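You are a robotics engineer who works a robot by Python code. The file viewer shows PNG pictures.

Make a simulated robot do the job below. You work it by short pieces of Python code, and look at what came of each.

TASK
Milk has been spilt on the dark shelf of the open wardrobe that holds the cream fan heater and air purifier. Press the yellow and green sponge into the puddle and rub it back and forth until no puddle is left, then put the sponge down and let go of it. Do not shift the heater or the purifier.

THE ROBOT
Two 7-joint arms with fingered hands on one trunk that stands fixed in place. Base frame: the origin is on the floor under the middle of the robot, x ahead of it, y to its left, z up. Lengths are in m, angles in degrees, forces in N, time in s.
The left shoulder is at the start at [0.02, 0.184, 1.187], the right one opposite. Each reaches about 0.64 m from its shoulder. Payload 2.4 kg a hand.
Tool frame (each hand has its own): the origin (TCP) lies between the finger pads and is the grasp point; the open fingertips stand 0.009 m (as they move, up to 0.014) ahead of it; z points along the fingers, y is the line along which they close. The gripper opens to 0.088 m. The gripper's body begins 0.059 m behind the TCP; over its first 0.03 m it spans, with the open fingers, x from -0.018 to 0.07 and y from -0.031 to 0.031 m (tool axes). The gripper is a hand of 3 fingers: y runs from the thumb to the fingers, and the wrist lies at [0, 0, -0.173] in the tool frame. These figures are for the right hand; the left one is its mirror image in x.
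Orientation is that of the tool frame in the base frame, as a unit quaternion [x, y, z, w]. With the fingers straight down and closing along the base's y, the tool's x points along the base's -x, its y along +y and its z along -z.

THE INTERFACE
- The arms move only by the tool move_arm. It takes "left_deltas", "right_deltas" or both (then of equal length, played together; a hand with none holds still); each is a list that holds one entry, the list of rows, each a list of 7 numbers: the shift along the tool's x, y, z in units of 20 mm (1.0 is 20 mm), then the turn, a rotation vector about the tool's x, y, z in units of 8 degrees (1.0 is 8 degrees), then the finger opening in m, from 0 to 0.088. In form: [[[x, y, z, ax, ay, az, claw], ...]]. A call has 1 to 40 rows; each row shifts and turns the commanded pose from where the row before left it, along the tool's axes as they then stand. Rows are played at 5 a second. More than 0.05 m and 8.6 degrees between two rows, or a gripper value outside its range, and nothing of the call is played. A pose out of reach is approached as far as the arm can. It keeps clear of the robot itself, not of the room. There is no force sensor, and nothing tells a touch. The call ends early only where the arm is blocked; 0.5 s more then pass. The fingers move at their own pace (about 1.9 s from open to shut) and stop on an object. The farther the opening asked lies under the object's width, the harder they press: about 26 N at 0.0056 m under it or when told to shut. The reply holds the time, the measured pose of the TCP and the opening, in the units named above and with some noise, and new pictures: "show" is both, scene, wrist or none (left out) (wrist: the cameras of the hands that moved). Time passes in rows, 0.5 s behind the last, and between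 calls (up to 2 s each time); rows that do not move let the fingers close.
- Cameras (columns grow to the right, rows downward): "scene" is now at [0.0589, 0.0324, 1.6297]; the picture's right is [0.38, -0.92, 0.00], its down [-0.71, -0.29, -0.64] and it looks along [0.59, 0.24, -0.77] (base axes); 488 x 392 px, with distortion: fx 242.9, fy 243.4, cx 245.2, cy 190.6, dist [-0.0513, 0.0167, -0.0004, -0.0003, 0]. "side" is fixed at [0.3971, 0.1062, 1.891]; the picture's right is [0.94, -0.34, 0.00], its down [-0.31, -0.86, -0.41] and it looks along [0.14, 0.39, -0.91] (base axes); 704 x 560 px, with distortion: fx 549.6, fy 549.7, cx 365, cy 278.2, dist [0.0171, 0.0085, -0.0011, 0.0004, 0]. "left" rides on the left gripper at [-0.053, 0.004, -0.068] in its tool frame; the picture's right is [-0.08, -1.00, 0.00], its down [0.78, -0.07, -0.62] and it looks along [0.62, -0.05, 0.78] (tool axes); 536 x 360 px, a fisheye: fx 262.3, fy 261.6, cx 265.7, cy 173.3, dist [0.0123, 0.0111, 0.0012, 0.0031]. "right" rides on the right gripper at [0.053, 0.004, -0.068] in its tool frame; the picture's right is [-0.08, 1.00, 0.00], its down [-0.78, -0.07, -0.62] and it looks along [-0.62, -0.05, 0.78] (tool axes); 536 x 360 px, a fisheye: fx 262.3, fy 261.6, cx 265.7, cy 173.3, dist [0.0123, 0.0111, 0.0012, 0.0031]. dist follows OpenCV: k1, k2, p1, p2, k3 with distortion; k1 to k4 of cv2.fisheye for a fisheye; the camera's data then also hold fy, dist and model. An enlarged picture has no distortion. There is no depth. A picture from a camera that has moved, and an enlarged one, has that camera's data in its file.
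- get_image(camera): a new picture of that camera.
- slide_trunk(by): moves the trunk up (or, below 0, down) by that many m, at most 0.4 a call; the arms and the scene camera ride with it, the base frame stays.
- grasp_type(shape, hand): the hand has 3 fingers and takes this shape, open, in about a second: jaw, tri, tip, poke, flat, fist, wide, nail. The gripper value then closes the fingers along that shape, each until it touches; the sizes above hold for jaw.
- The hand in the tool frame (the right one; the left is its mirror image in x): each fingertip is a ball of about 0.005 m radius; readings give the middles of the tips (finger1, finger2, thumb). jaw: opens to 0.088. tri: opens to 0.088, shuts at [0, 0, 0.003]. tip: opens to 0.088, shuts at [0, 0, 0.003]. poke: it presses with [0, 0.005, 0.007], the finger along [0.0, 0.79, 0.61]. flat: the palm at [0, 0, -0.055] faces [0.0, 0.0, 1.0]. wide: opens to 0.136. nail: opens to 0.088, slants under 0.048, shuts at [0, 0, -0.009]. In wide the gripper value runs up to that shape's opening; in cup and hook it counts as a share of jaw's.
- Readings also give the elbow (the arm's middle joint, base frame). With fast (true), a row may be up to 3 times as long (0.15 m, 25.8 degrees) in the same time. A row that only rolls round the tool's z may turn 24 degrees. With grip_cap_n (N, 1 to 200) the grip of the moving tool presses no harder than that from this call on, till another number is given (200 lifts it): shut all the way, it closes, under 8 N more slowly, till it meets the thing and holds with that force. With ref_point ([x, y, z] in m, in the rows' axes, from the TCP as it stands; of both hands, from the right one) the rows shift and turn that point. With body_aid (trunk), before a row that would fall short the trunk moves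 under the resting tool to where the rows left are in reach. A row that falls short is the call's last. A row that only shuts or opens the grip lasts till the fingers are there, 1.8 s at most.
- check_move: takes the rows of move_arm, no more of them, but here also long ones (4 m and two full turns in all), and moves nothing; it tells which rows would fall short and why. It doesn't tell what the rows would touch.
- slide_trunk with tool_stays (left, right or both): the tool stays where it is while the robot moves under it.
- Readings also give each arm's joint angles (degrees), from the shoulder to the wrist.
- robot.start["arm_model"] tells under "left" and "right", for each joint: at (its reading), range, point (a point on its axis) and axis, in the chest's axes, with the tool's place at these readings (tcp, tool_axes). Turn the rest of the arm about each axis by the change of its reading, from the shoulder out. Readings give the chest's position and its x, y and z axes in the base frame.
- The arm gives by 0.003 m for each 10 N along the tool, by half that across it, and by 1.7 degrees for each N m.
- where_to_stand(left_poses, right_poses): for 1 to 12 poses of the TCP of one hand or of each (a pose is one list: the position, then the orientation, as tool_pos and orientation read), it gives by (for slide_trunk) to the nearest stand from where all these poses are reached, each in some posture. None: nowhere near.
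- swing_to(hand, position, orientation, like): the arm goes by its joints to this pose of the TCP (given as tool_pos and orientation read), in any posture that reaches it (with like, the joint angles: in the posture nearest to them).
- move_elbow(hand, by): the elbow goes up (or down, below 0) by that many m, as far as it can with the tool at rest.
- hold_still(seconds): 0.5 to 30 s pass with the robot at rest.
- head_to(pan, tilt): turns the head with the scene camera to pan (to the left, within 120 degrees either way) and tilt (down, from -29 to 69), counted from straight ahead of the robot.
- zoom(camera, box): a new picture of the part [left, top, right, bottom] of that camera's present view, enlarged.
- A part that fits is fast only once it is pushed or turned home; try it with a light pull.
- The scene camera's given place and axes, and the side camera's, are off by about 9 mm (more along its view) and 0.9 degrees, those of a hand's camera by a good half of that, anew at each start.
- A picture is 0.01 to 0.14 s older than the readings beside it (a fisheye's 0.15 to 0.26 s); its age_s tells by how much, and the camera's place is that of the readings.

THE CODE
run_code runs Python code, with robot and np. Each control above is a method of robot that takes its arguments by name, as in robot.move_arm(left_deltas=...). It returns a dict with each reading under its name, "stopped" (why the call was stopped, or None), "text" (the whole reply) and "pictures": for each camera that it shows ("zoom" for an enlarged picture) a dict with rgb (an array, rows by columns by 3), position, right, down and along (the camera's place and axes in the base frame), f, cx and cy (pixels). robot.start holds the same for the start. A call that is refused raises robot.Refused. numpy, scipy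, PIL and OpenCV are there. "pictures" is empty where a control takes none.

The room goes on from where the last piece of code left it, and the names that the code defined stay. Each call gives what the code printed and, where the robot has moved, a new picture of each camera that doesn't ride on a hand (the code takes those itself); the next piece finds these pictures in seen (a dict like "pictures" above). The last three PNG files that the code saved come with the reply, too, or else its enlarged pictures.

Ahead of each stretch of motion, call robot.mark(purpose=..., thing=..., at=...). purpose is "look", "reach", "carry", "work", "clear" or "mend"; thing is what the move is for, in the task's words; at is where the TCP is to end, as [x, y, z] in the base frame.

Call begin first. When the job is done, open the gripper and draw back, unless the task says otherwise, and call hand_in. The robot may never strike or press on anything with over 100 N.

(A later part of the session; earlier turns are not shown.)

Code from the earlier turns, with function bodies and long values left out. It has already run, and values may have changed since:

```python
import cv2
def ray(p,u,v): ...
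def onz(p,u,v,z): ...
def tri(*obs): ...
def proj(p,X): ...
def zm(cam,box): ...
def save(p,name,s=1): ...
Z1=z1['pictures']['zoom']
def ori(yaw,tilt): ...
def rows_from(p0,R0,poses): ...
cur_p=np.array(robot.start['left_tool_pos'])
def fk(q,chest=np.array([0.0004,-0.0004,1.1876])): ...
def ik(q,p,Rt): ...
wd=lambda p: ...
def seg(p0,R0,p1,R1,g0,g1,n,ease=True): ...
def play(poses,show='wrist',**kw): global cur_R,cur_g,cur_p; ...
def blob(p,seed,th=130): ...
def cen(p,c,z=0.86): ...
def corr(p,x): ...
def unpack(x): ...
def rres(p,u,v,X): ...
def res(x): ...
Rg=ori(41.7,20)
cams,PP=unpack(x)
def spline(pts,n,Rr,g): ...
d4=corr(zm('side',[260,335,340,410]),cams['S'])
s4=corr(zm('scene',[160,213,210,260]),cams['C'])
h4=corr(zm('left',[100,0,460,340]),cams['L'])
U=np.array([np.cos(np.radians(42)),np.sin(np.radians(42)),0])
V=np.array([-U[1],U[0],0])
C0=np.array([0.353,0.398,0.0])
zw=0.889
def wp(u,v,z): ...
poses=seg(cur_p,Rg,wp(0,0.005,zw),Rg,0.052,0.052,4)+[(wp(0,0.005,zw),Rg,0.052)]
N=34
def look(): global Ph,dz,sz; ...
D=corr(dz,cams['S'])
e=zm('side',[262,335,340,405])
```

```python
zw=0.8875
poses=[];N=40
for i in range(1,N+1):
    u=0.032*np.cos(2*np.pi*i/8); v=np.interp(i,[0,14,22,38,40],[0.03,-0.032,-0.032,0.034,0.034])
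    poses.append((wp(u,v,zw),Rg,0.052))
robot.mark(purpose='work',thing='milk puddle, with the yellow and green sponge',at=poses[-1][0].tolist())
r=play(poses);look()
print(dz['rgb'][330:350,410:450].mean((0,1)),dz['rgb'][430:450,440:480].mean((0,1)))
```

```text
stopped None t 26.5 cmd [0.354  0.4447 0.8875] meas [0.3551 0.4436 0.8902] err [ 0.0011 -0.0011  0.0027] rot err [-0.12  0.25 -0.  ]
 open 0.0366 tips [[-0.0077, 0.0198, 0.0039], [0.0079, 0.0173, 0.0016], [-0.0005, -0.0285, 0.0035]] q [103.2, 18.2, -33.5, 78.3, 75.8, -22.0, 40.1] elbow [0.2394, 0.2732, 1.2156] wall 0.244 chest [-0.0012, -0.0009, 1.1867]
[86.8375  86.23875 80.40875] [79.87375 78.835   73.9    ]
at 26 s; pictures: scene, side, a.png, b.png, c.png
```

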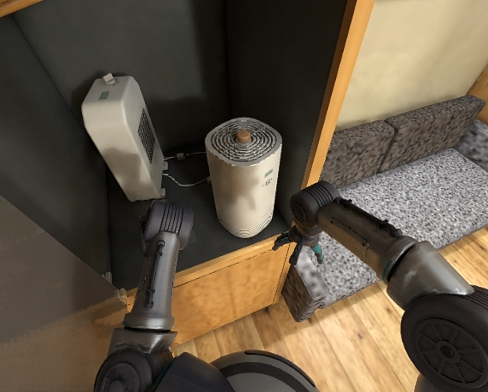

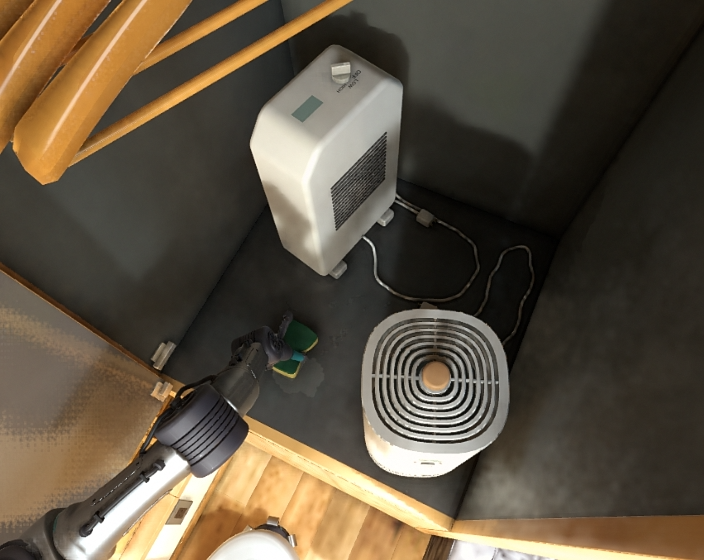

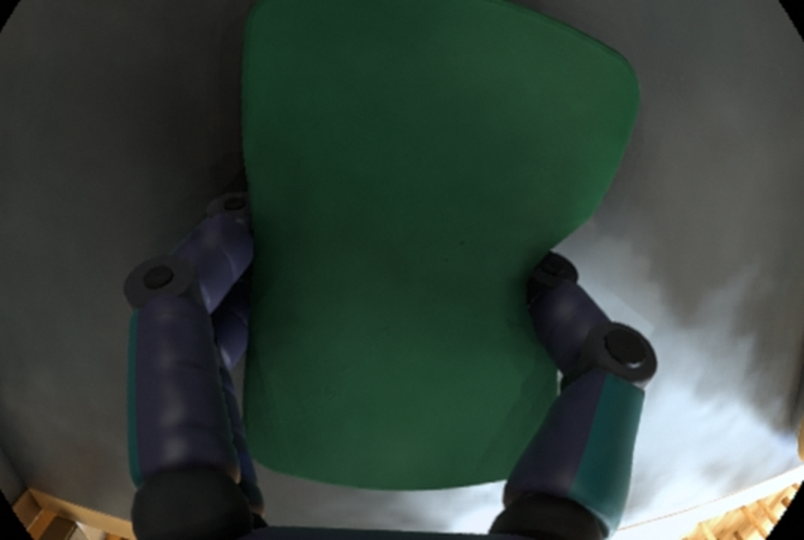

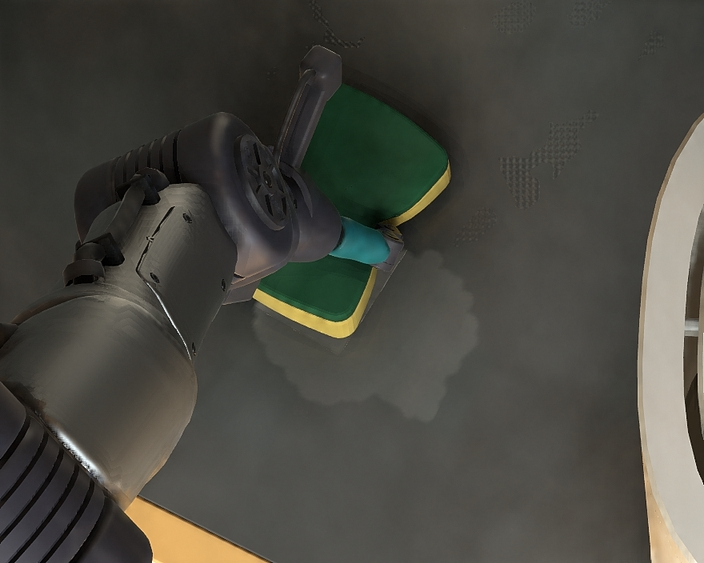

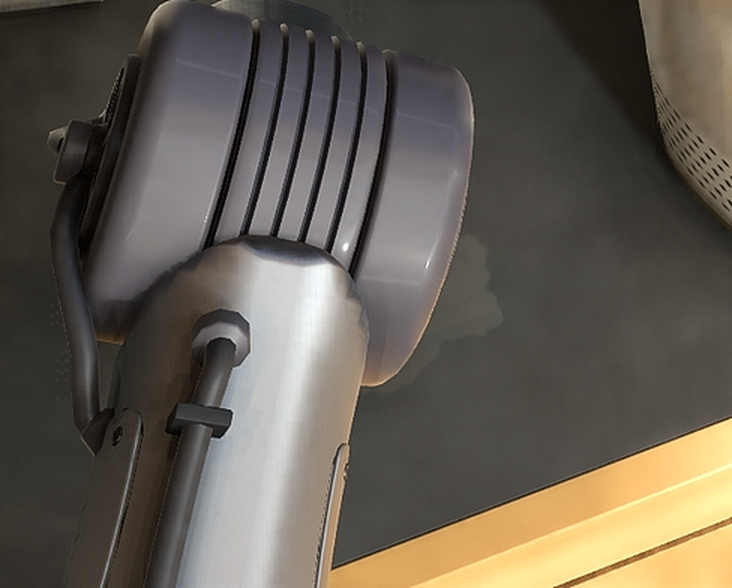

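```python
zw=0.888
poses=[];N=40
for i in range(1,N+1):
    u=0.032*np.cos(2*np.pi*i/8); v=np.interp(i,[0,3,17,23,38,40],[0.034,0.034,-0.03,-0.03,0.034,0.034])
    poses.append((wp(u,v,zw),Rg,0.052))
robot.mark(purpose='work',thing='milk puddle, with the yellow and green sponge',at=poses[-1][0].tolist())
r=play(poses);look()
print(dz['rgb'][330:350,410:450].mean((0,1)),dz['rgb'][430:450,440:480].mean((0,1)))
```

```text
stopped None t 34.9 cmd [0.354  0.4447 0.888 ] meas [0.3518 0.4444 0.8907] err [-0.0022 -0.0003  0.0027] rot err [-0.14  0.24 -0.15]
 open 0.0367 tips [[-0.0077, 0.0198, 0.0039], [0.0079, 0.0195, 0.0036], [-0.0005, -0.0285, 0.0035]] q [105.5, 20.1, -31.3, 79.8, 72.6, -19.6, 40.1] elbow [0.241, 0.279, 1.2224] wall 0.242 chest [-0.0005, -0.001, 1.1849]
[78.6025  78.45375 73.2625 ] [80.39875 79.20375 74.235  ]
at 35 s; pictures: scene, side, a.png, b.png, c.png
```

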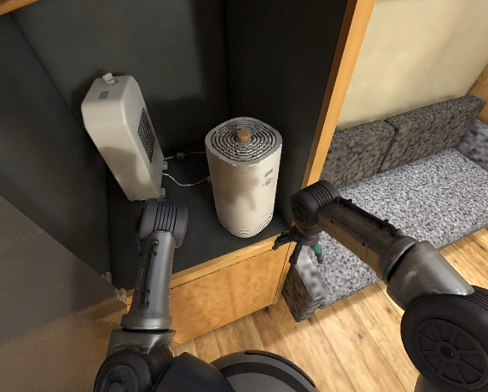

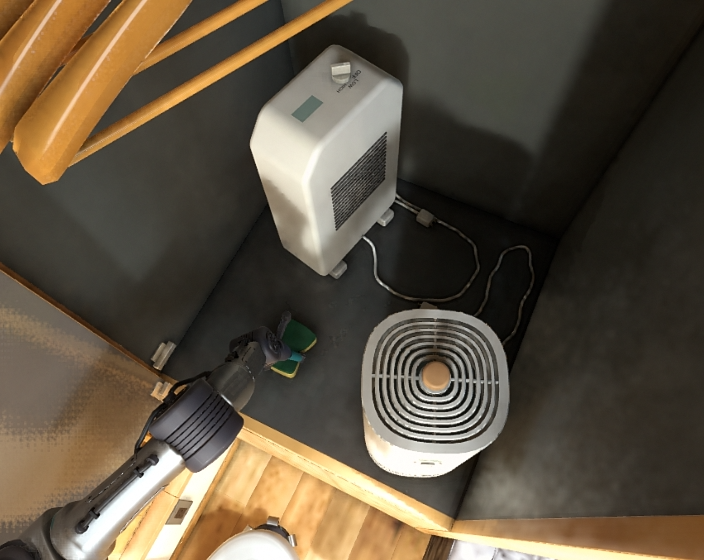

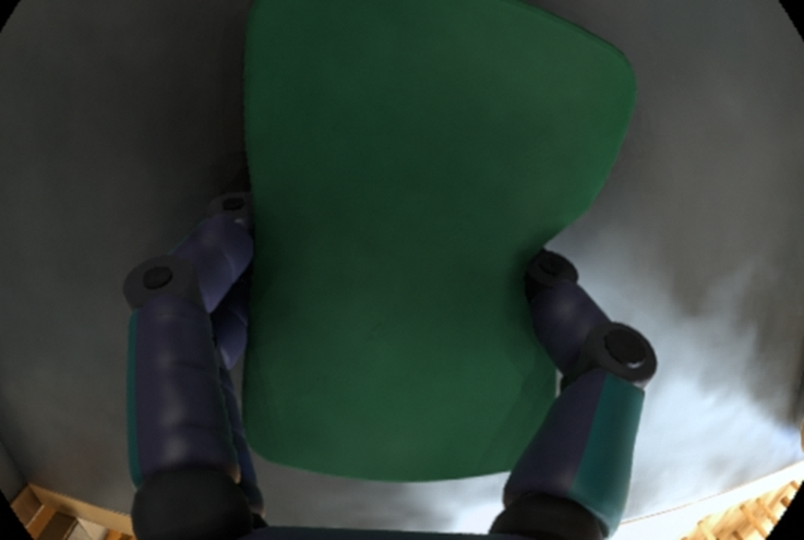

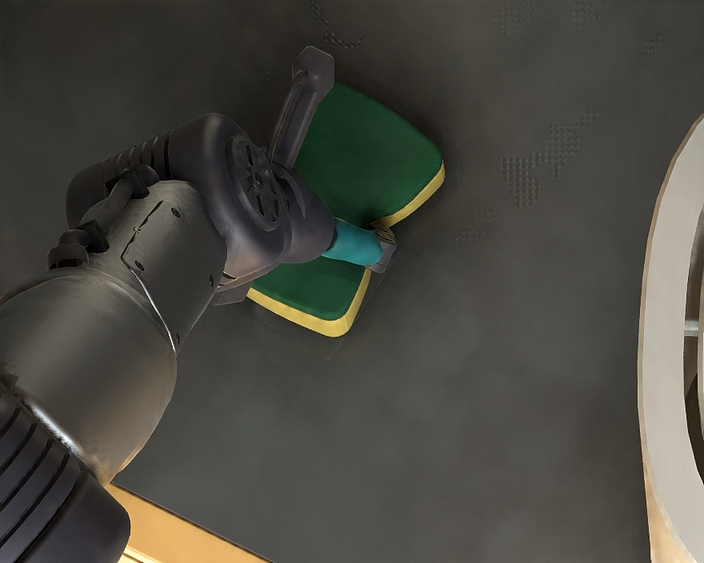

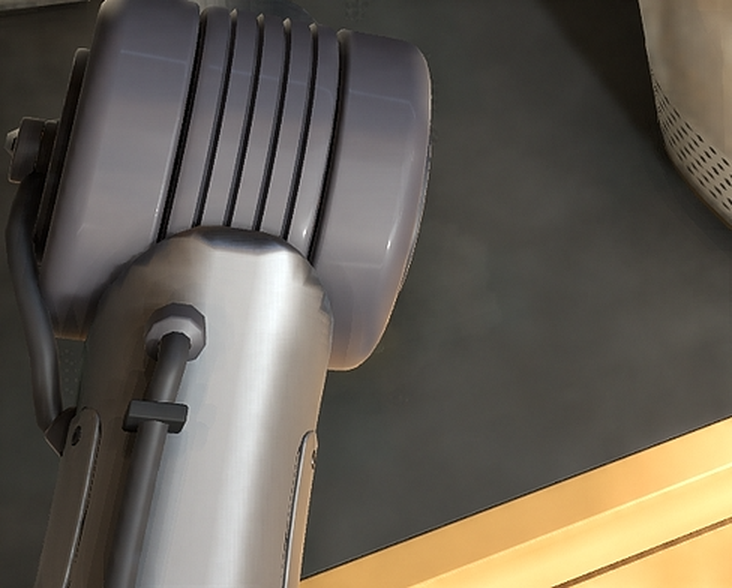

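```python
Pd=np.array([0.2965,0.547,0.892])
robot.mark(purpose='carry',thing='yellow and green sponge',at=Pd.tolist())
poses=spline([cur_p,cur_p+[-0.005,0.009,0.02],(cur_p+Pd)/2+[0,0,0.031],Pd+[0.004,-0.008,0.018],Pd],10,Rg,0.052)
r=play(poses)
Ph=robot.get_image(camera='left')['pictures']['left'];dz=zm('side',[200,270,380,440]);sz=zm('scene',[120,195,230,285])
save(Ph,'a.png',1.5);save(dz,'b.png');save(sz,'c.png',1.5)
```

```text
stopped None t 37.4 cmd [0.2965 0.547  0.892 ] meas [0.2968 0.5475 0.8921] err [0.0003 0.0005 0.0001] rot err [-0.1   0.13 -0.16]
 open 0.0366 tips [[-0.0079, 0.0215, 0.0045], [0.008, 0.0205, 0.0036], [-0.0005, -0.0285, 0.0035]] q [101.0, 38.5, -36.7, 63.6, 66.3, -31.0, 36.0] elbow [0.1963, 0.3438, 1.1968] wall 0.164 chest [-0.0003, -0.0002, 1.1841]
at 37 s; pictures: scene, side, a.png, b.png, c.png
```

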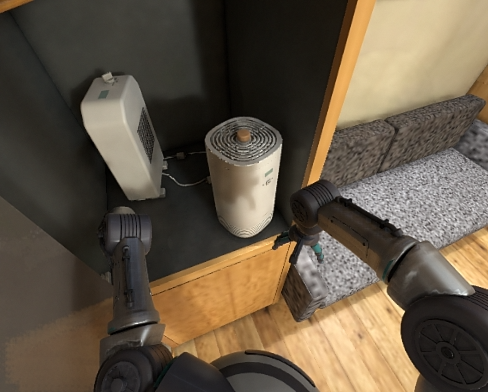

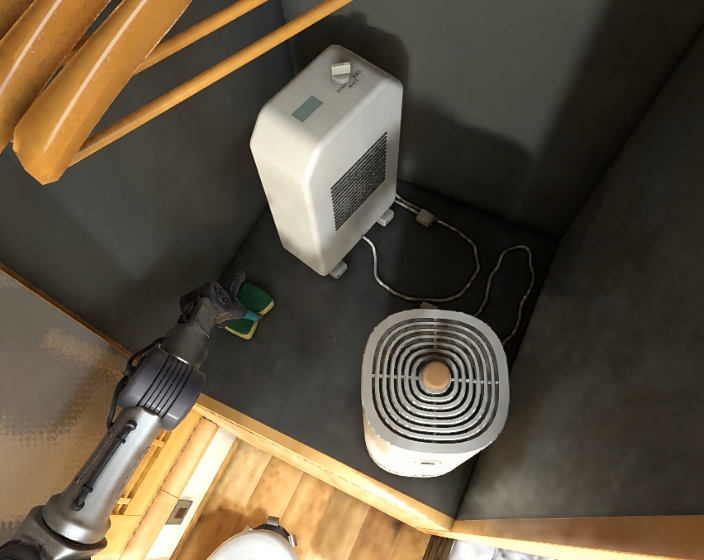

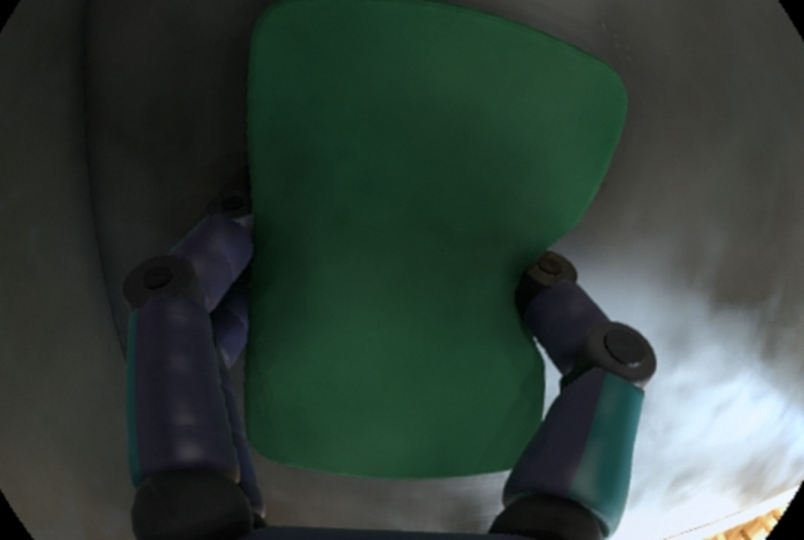

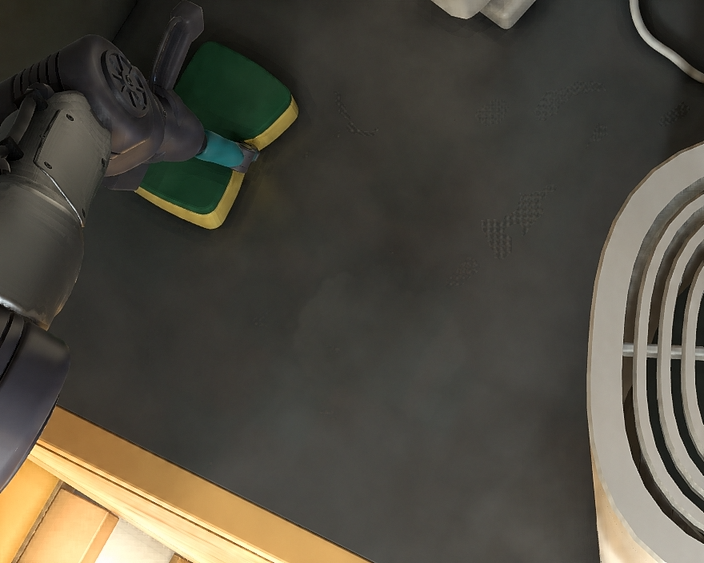

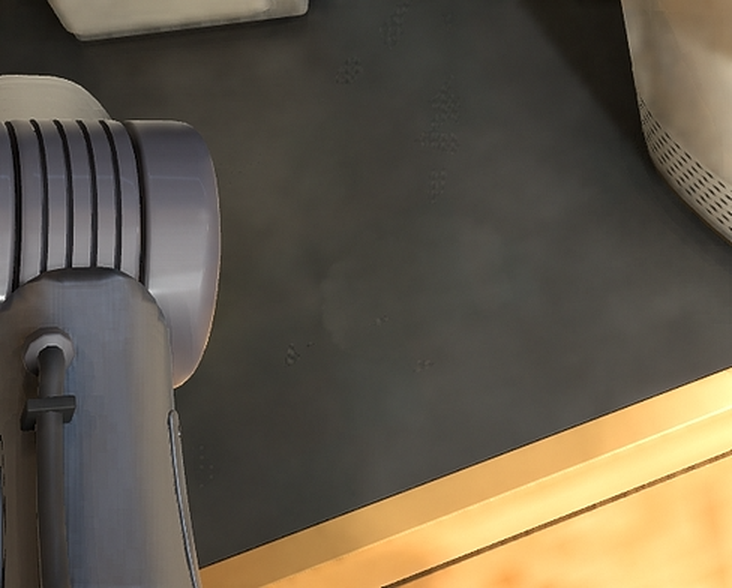

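```python
def enh(p,name):
    g=cv2.GaussianBlur(p['rgb'].astype(np.float32).mean(2),(0,0),1.5)
    save(np.clip((g-45)*6,0,255).astype(np.uint8),name);return g
E1=zm('side',[190,250,370,420]);g1=enh(E1,'a.png');g0=enh(Z1,'b.png')
print(g1[395,315:375:4].round(1));print(g1[325:375:4,380].round(1))
```

```text
[57.1 57.9 59.  59.7 63.6 66.1 66.9 68.  66.9 66.5 66.3 66.8 66.6 66.7
 67.2]
[58.7 57.9 57.3 57.7 60.6 61.2 60.6 60.6 62.3 63.6 63.5 64.7 66.6]
at 37 s; pictures: a.png, b.png
```

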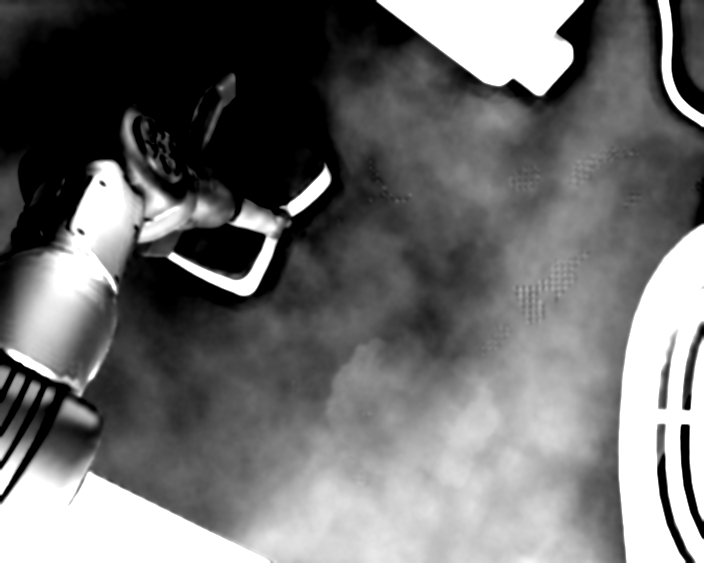

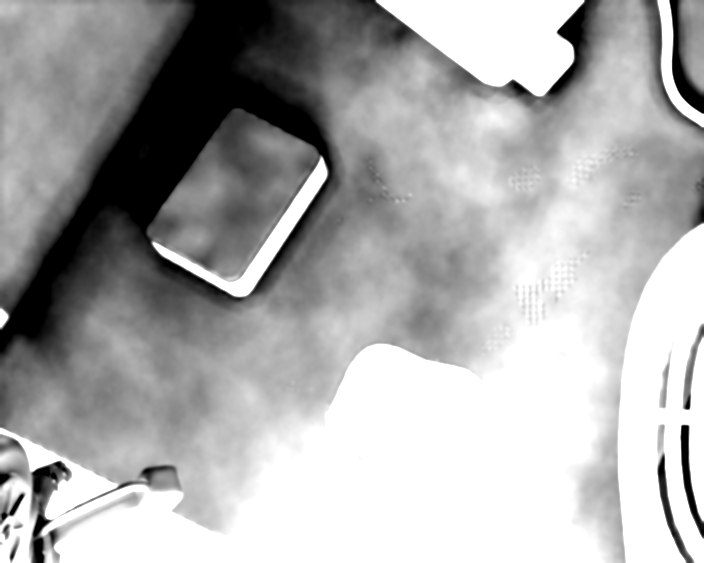

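```python
out=np.array([0.24,0.39,1.07])
robot.mark(purpose='clear',thing='yellow and green sponge',at=out.tolist())
up=cur_p-Rg.apply([0,0,0.06])
poses=[(cur_p,Rg,0.088),(cur_p,Rg,0.088)]+spline([cur_p,cur_p-Rg.apply([0,0,0.03]),up,[0.262,0.475,1.015],out],12,Rg,0.088)
r=play(poses)
Ph=robot.get_image(camera='left')['pictures']['left'];E2=zm('side',[190,250,370,420]);sz=zm('scene',[100,180,230,285])
save(E2,'a.png');g2=enh(E2,'b.png');save(zm('left',[120,0,450,200]),'c.png',1.4)
print(g2[395,315:375:4].round(1))
```

```text
stopped None t 41.3 cmd [0.24 0.39 1.07] meas [0.2425 0.3906 1.0694] err [ 0.0025  0.0006 -0.0006] rot err [-0.25  0.2  -0.13]
 open 0.087 tips [[-0.0075, 0.0489, 0.0036], [0.0084, 0.0494, 0.0035], [0.0002, -0.0496, 0.0038]] q [148.9, -2.8, -53.2, 128.5, 68.2, -28.6, 27.9] elbow [0.1586, 0.1917, 1.3821] wall 0.244 chest [-0.0002, 0.0006, 1.187]
[57.8 58.2 59.4 61.1 65.5 67.5 68.1 69.8 69.5 69.2 68.7 68.3 67.5 67.2
 68.1]
at 41 s; pictures: scene, side, a.png, b.png, c.png
```

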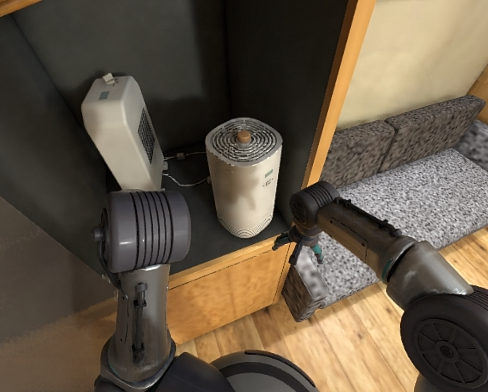

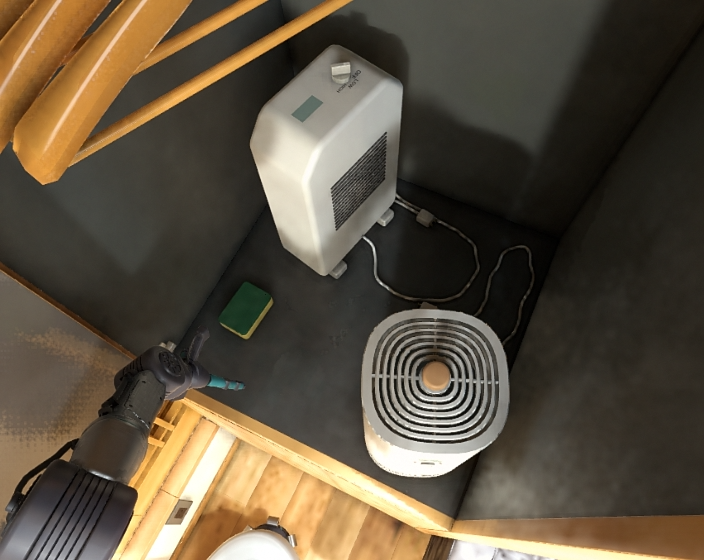

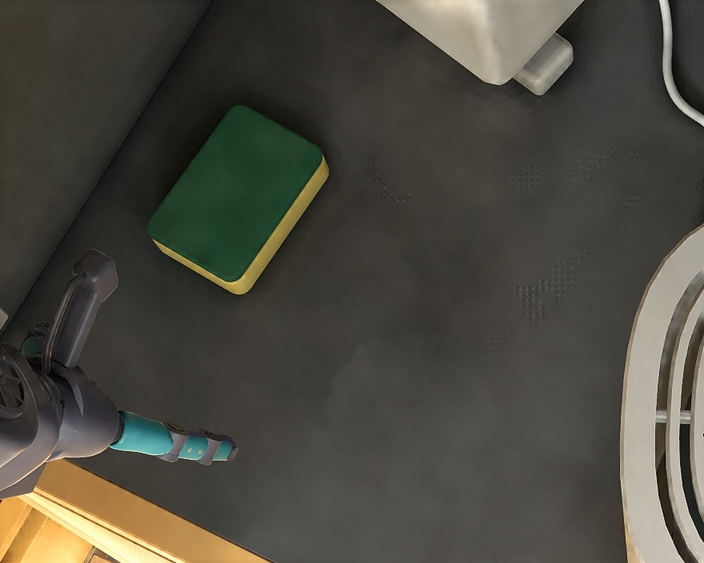

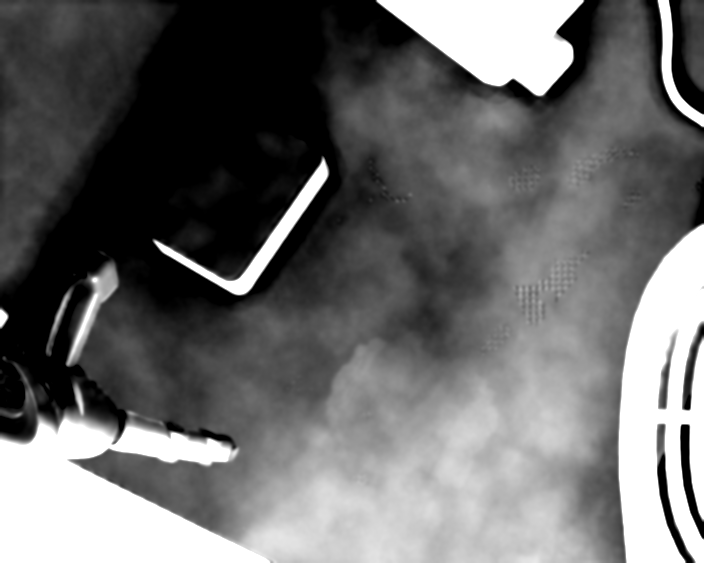

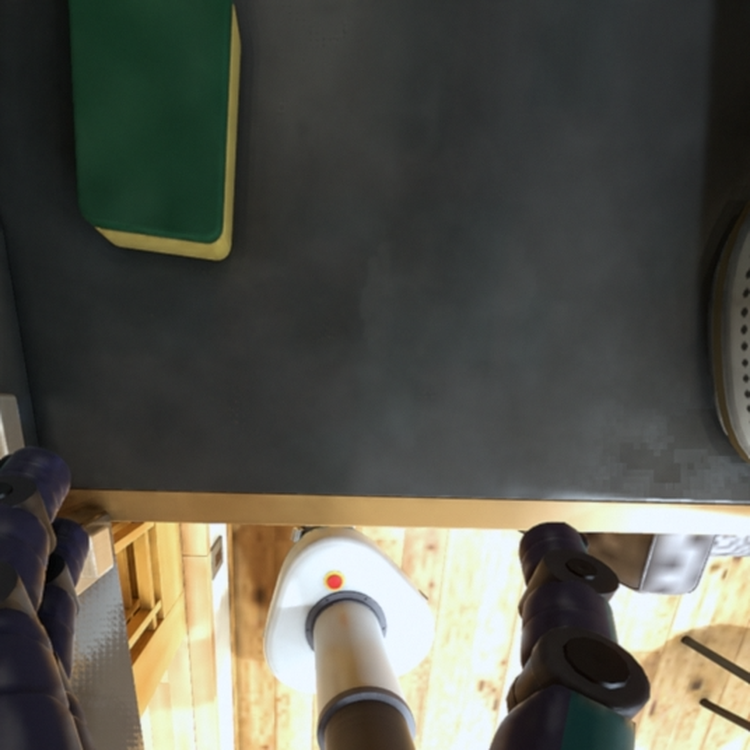

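Request:
hand_in()

```text
Handed in.
```

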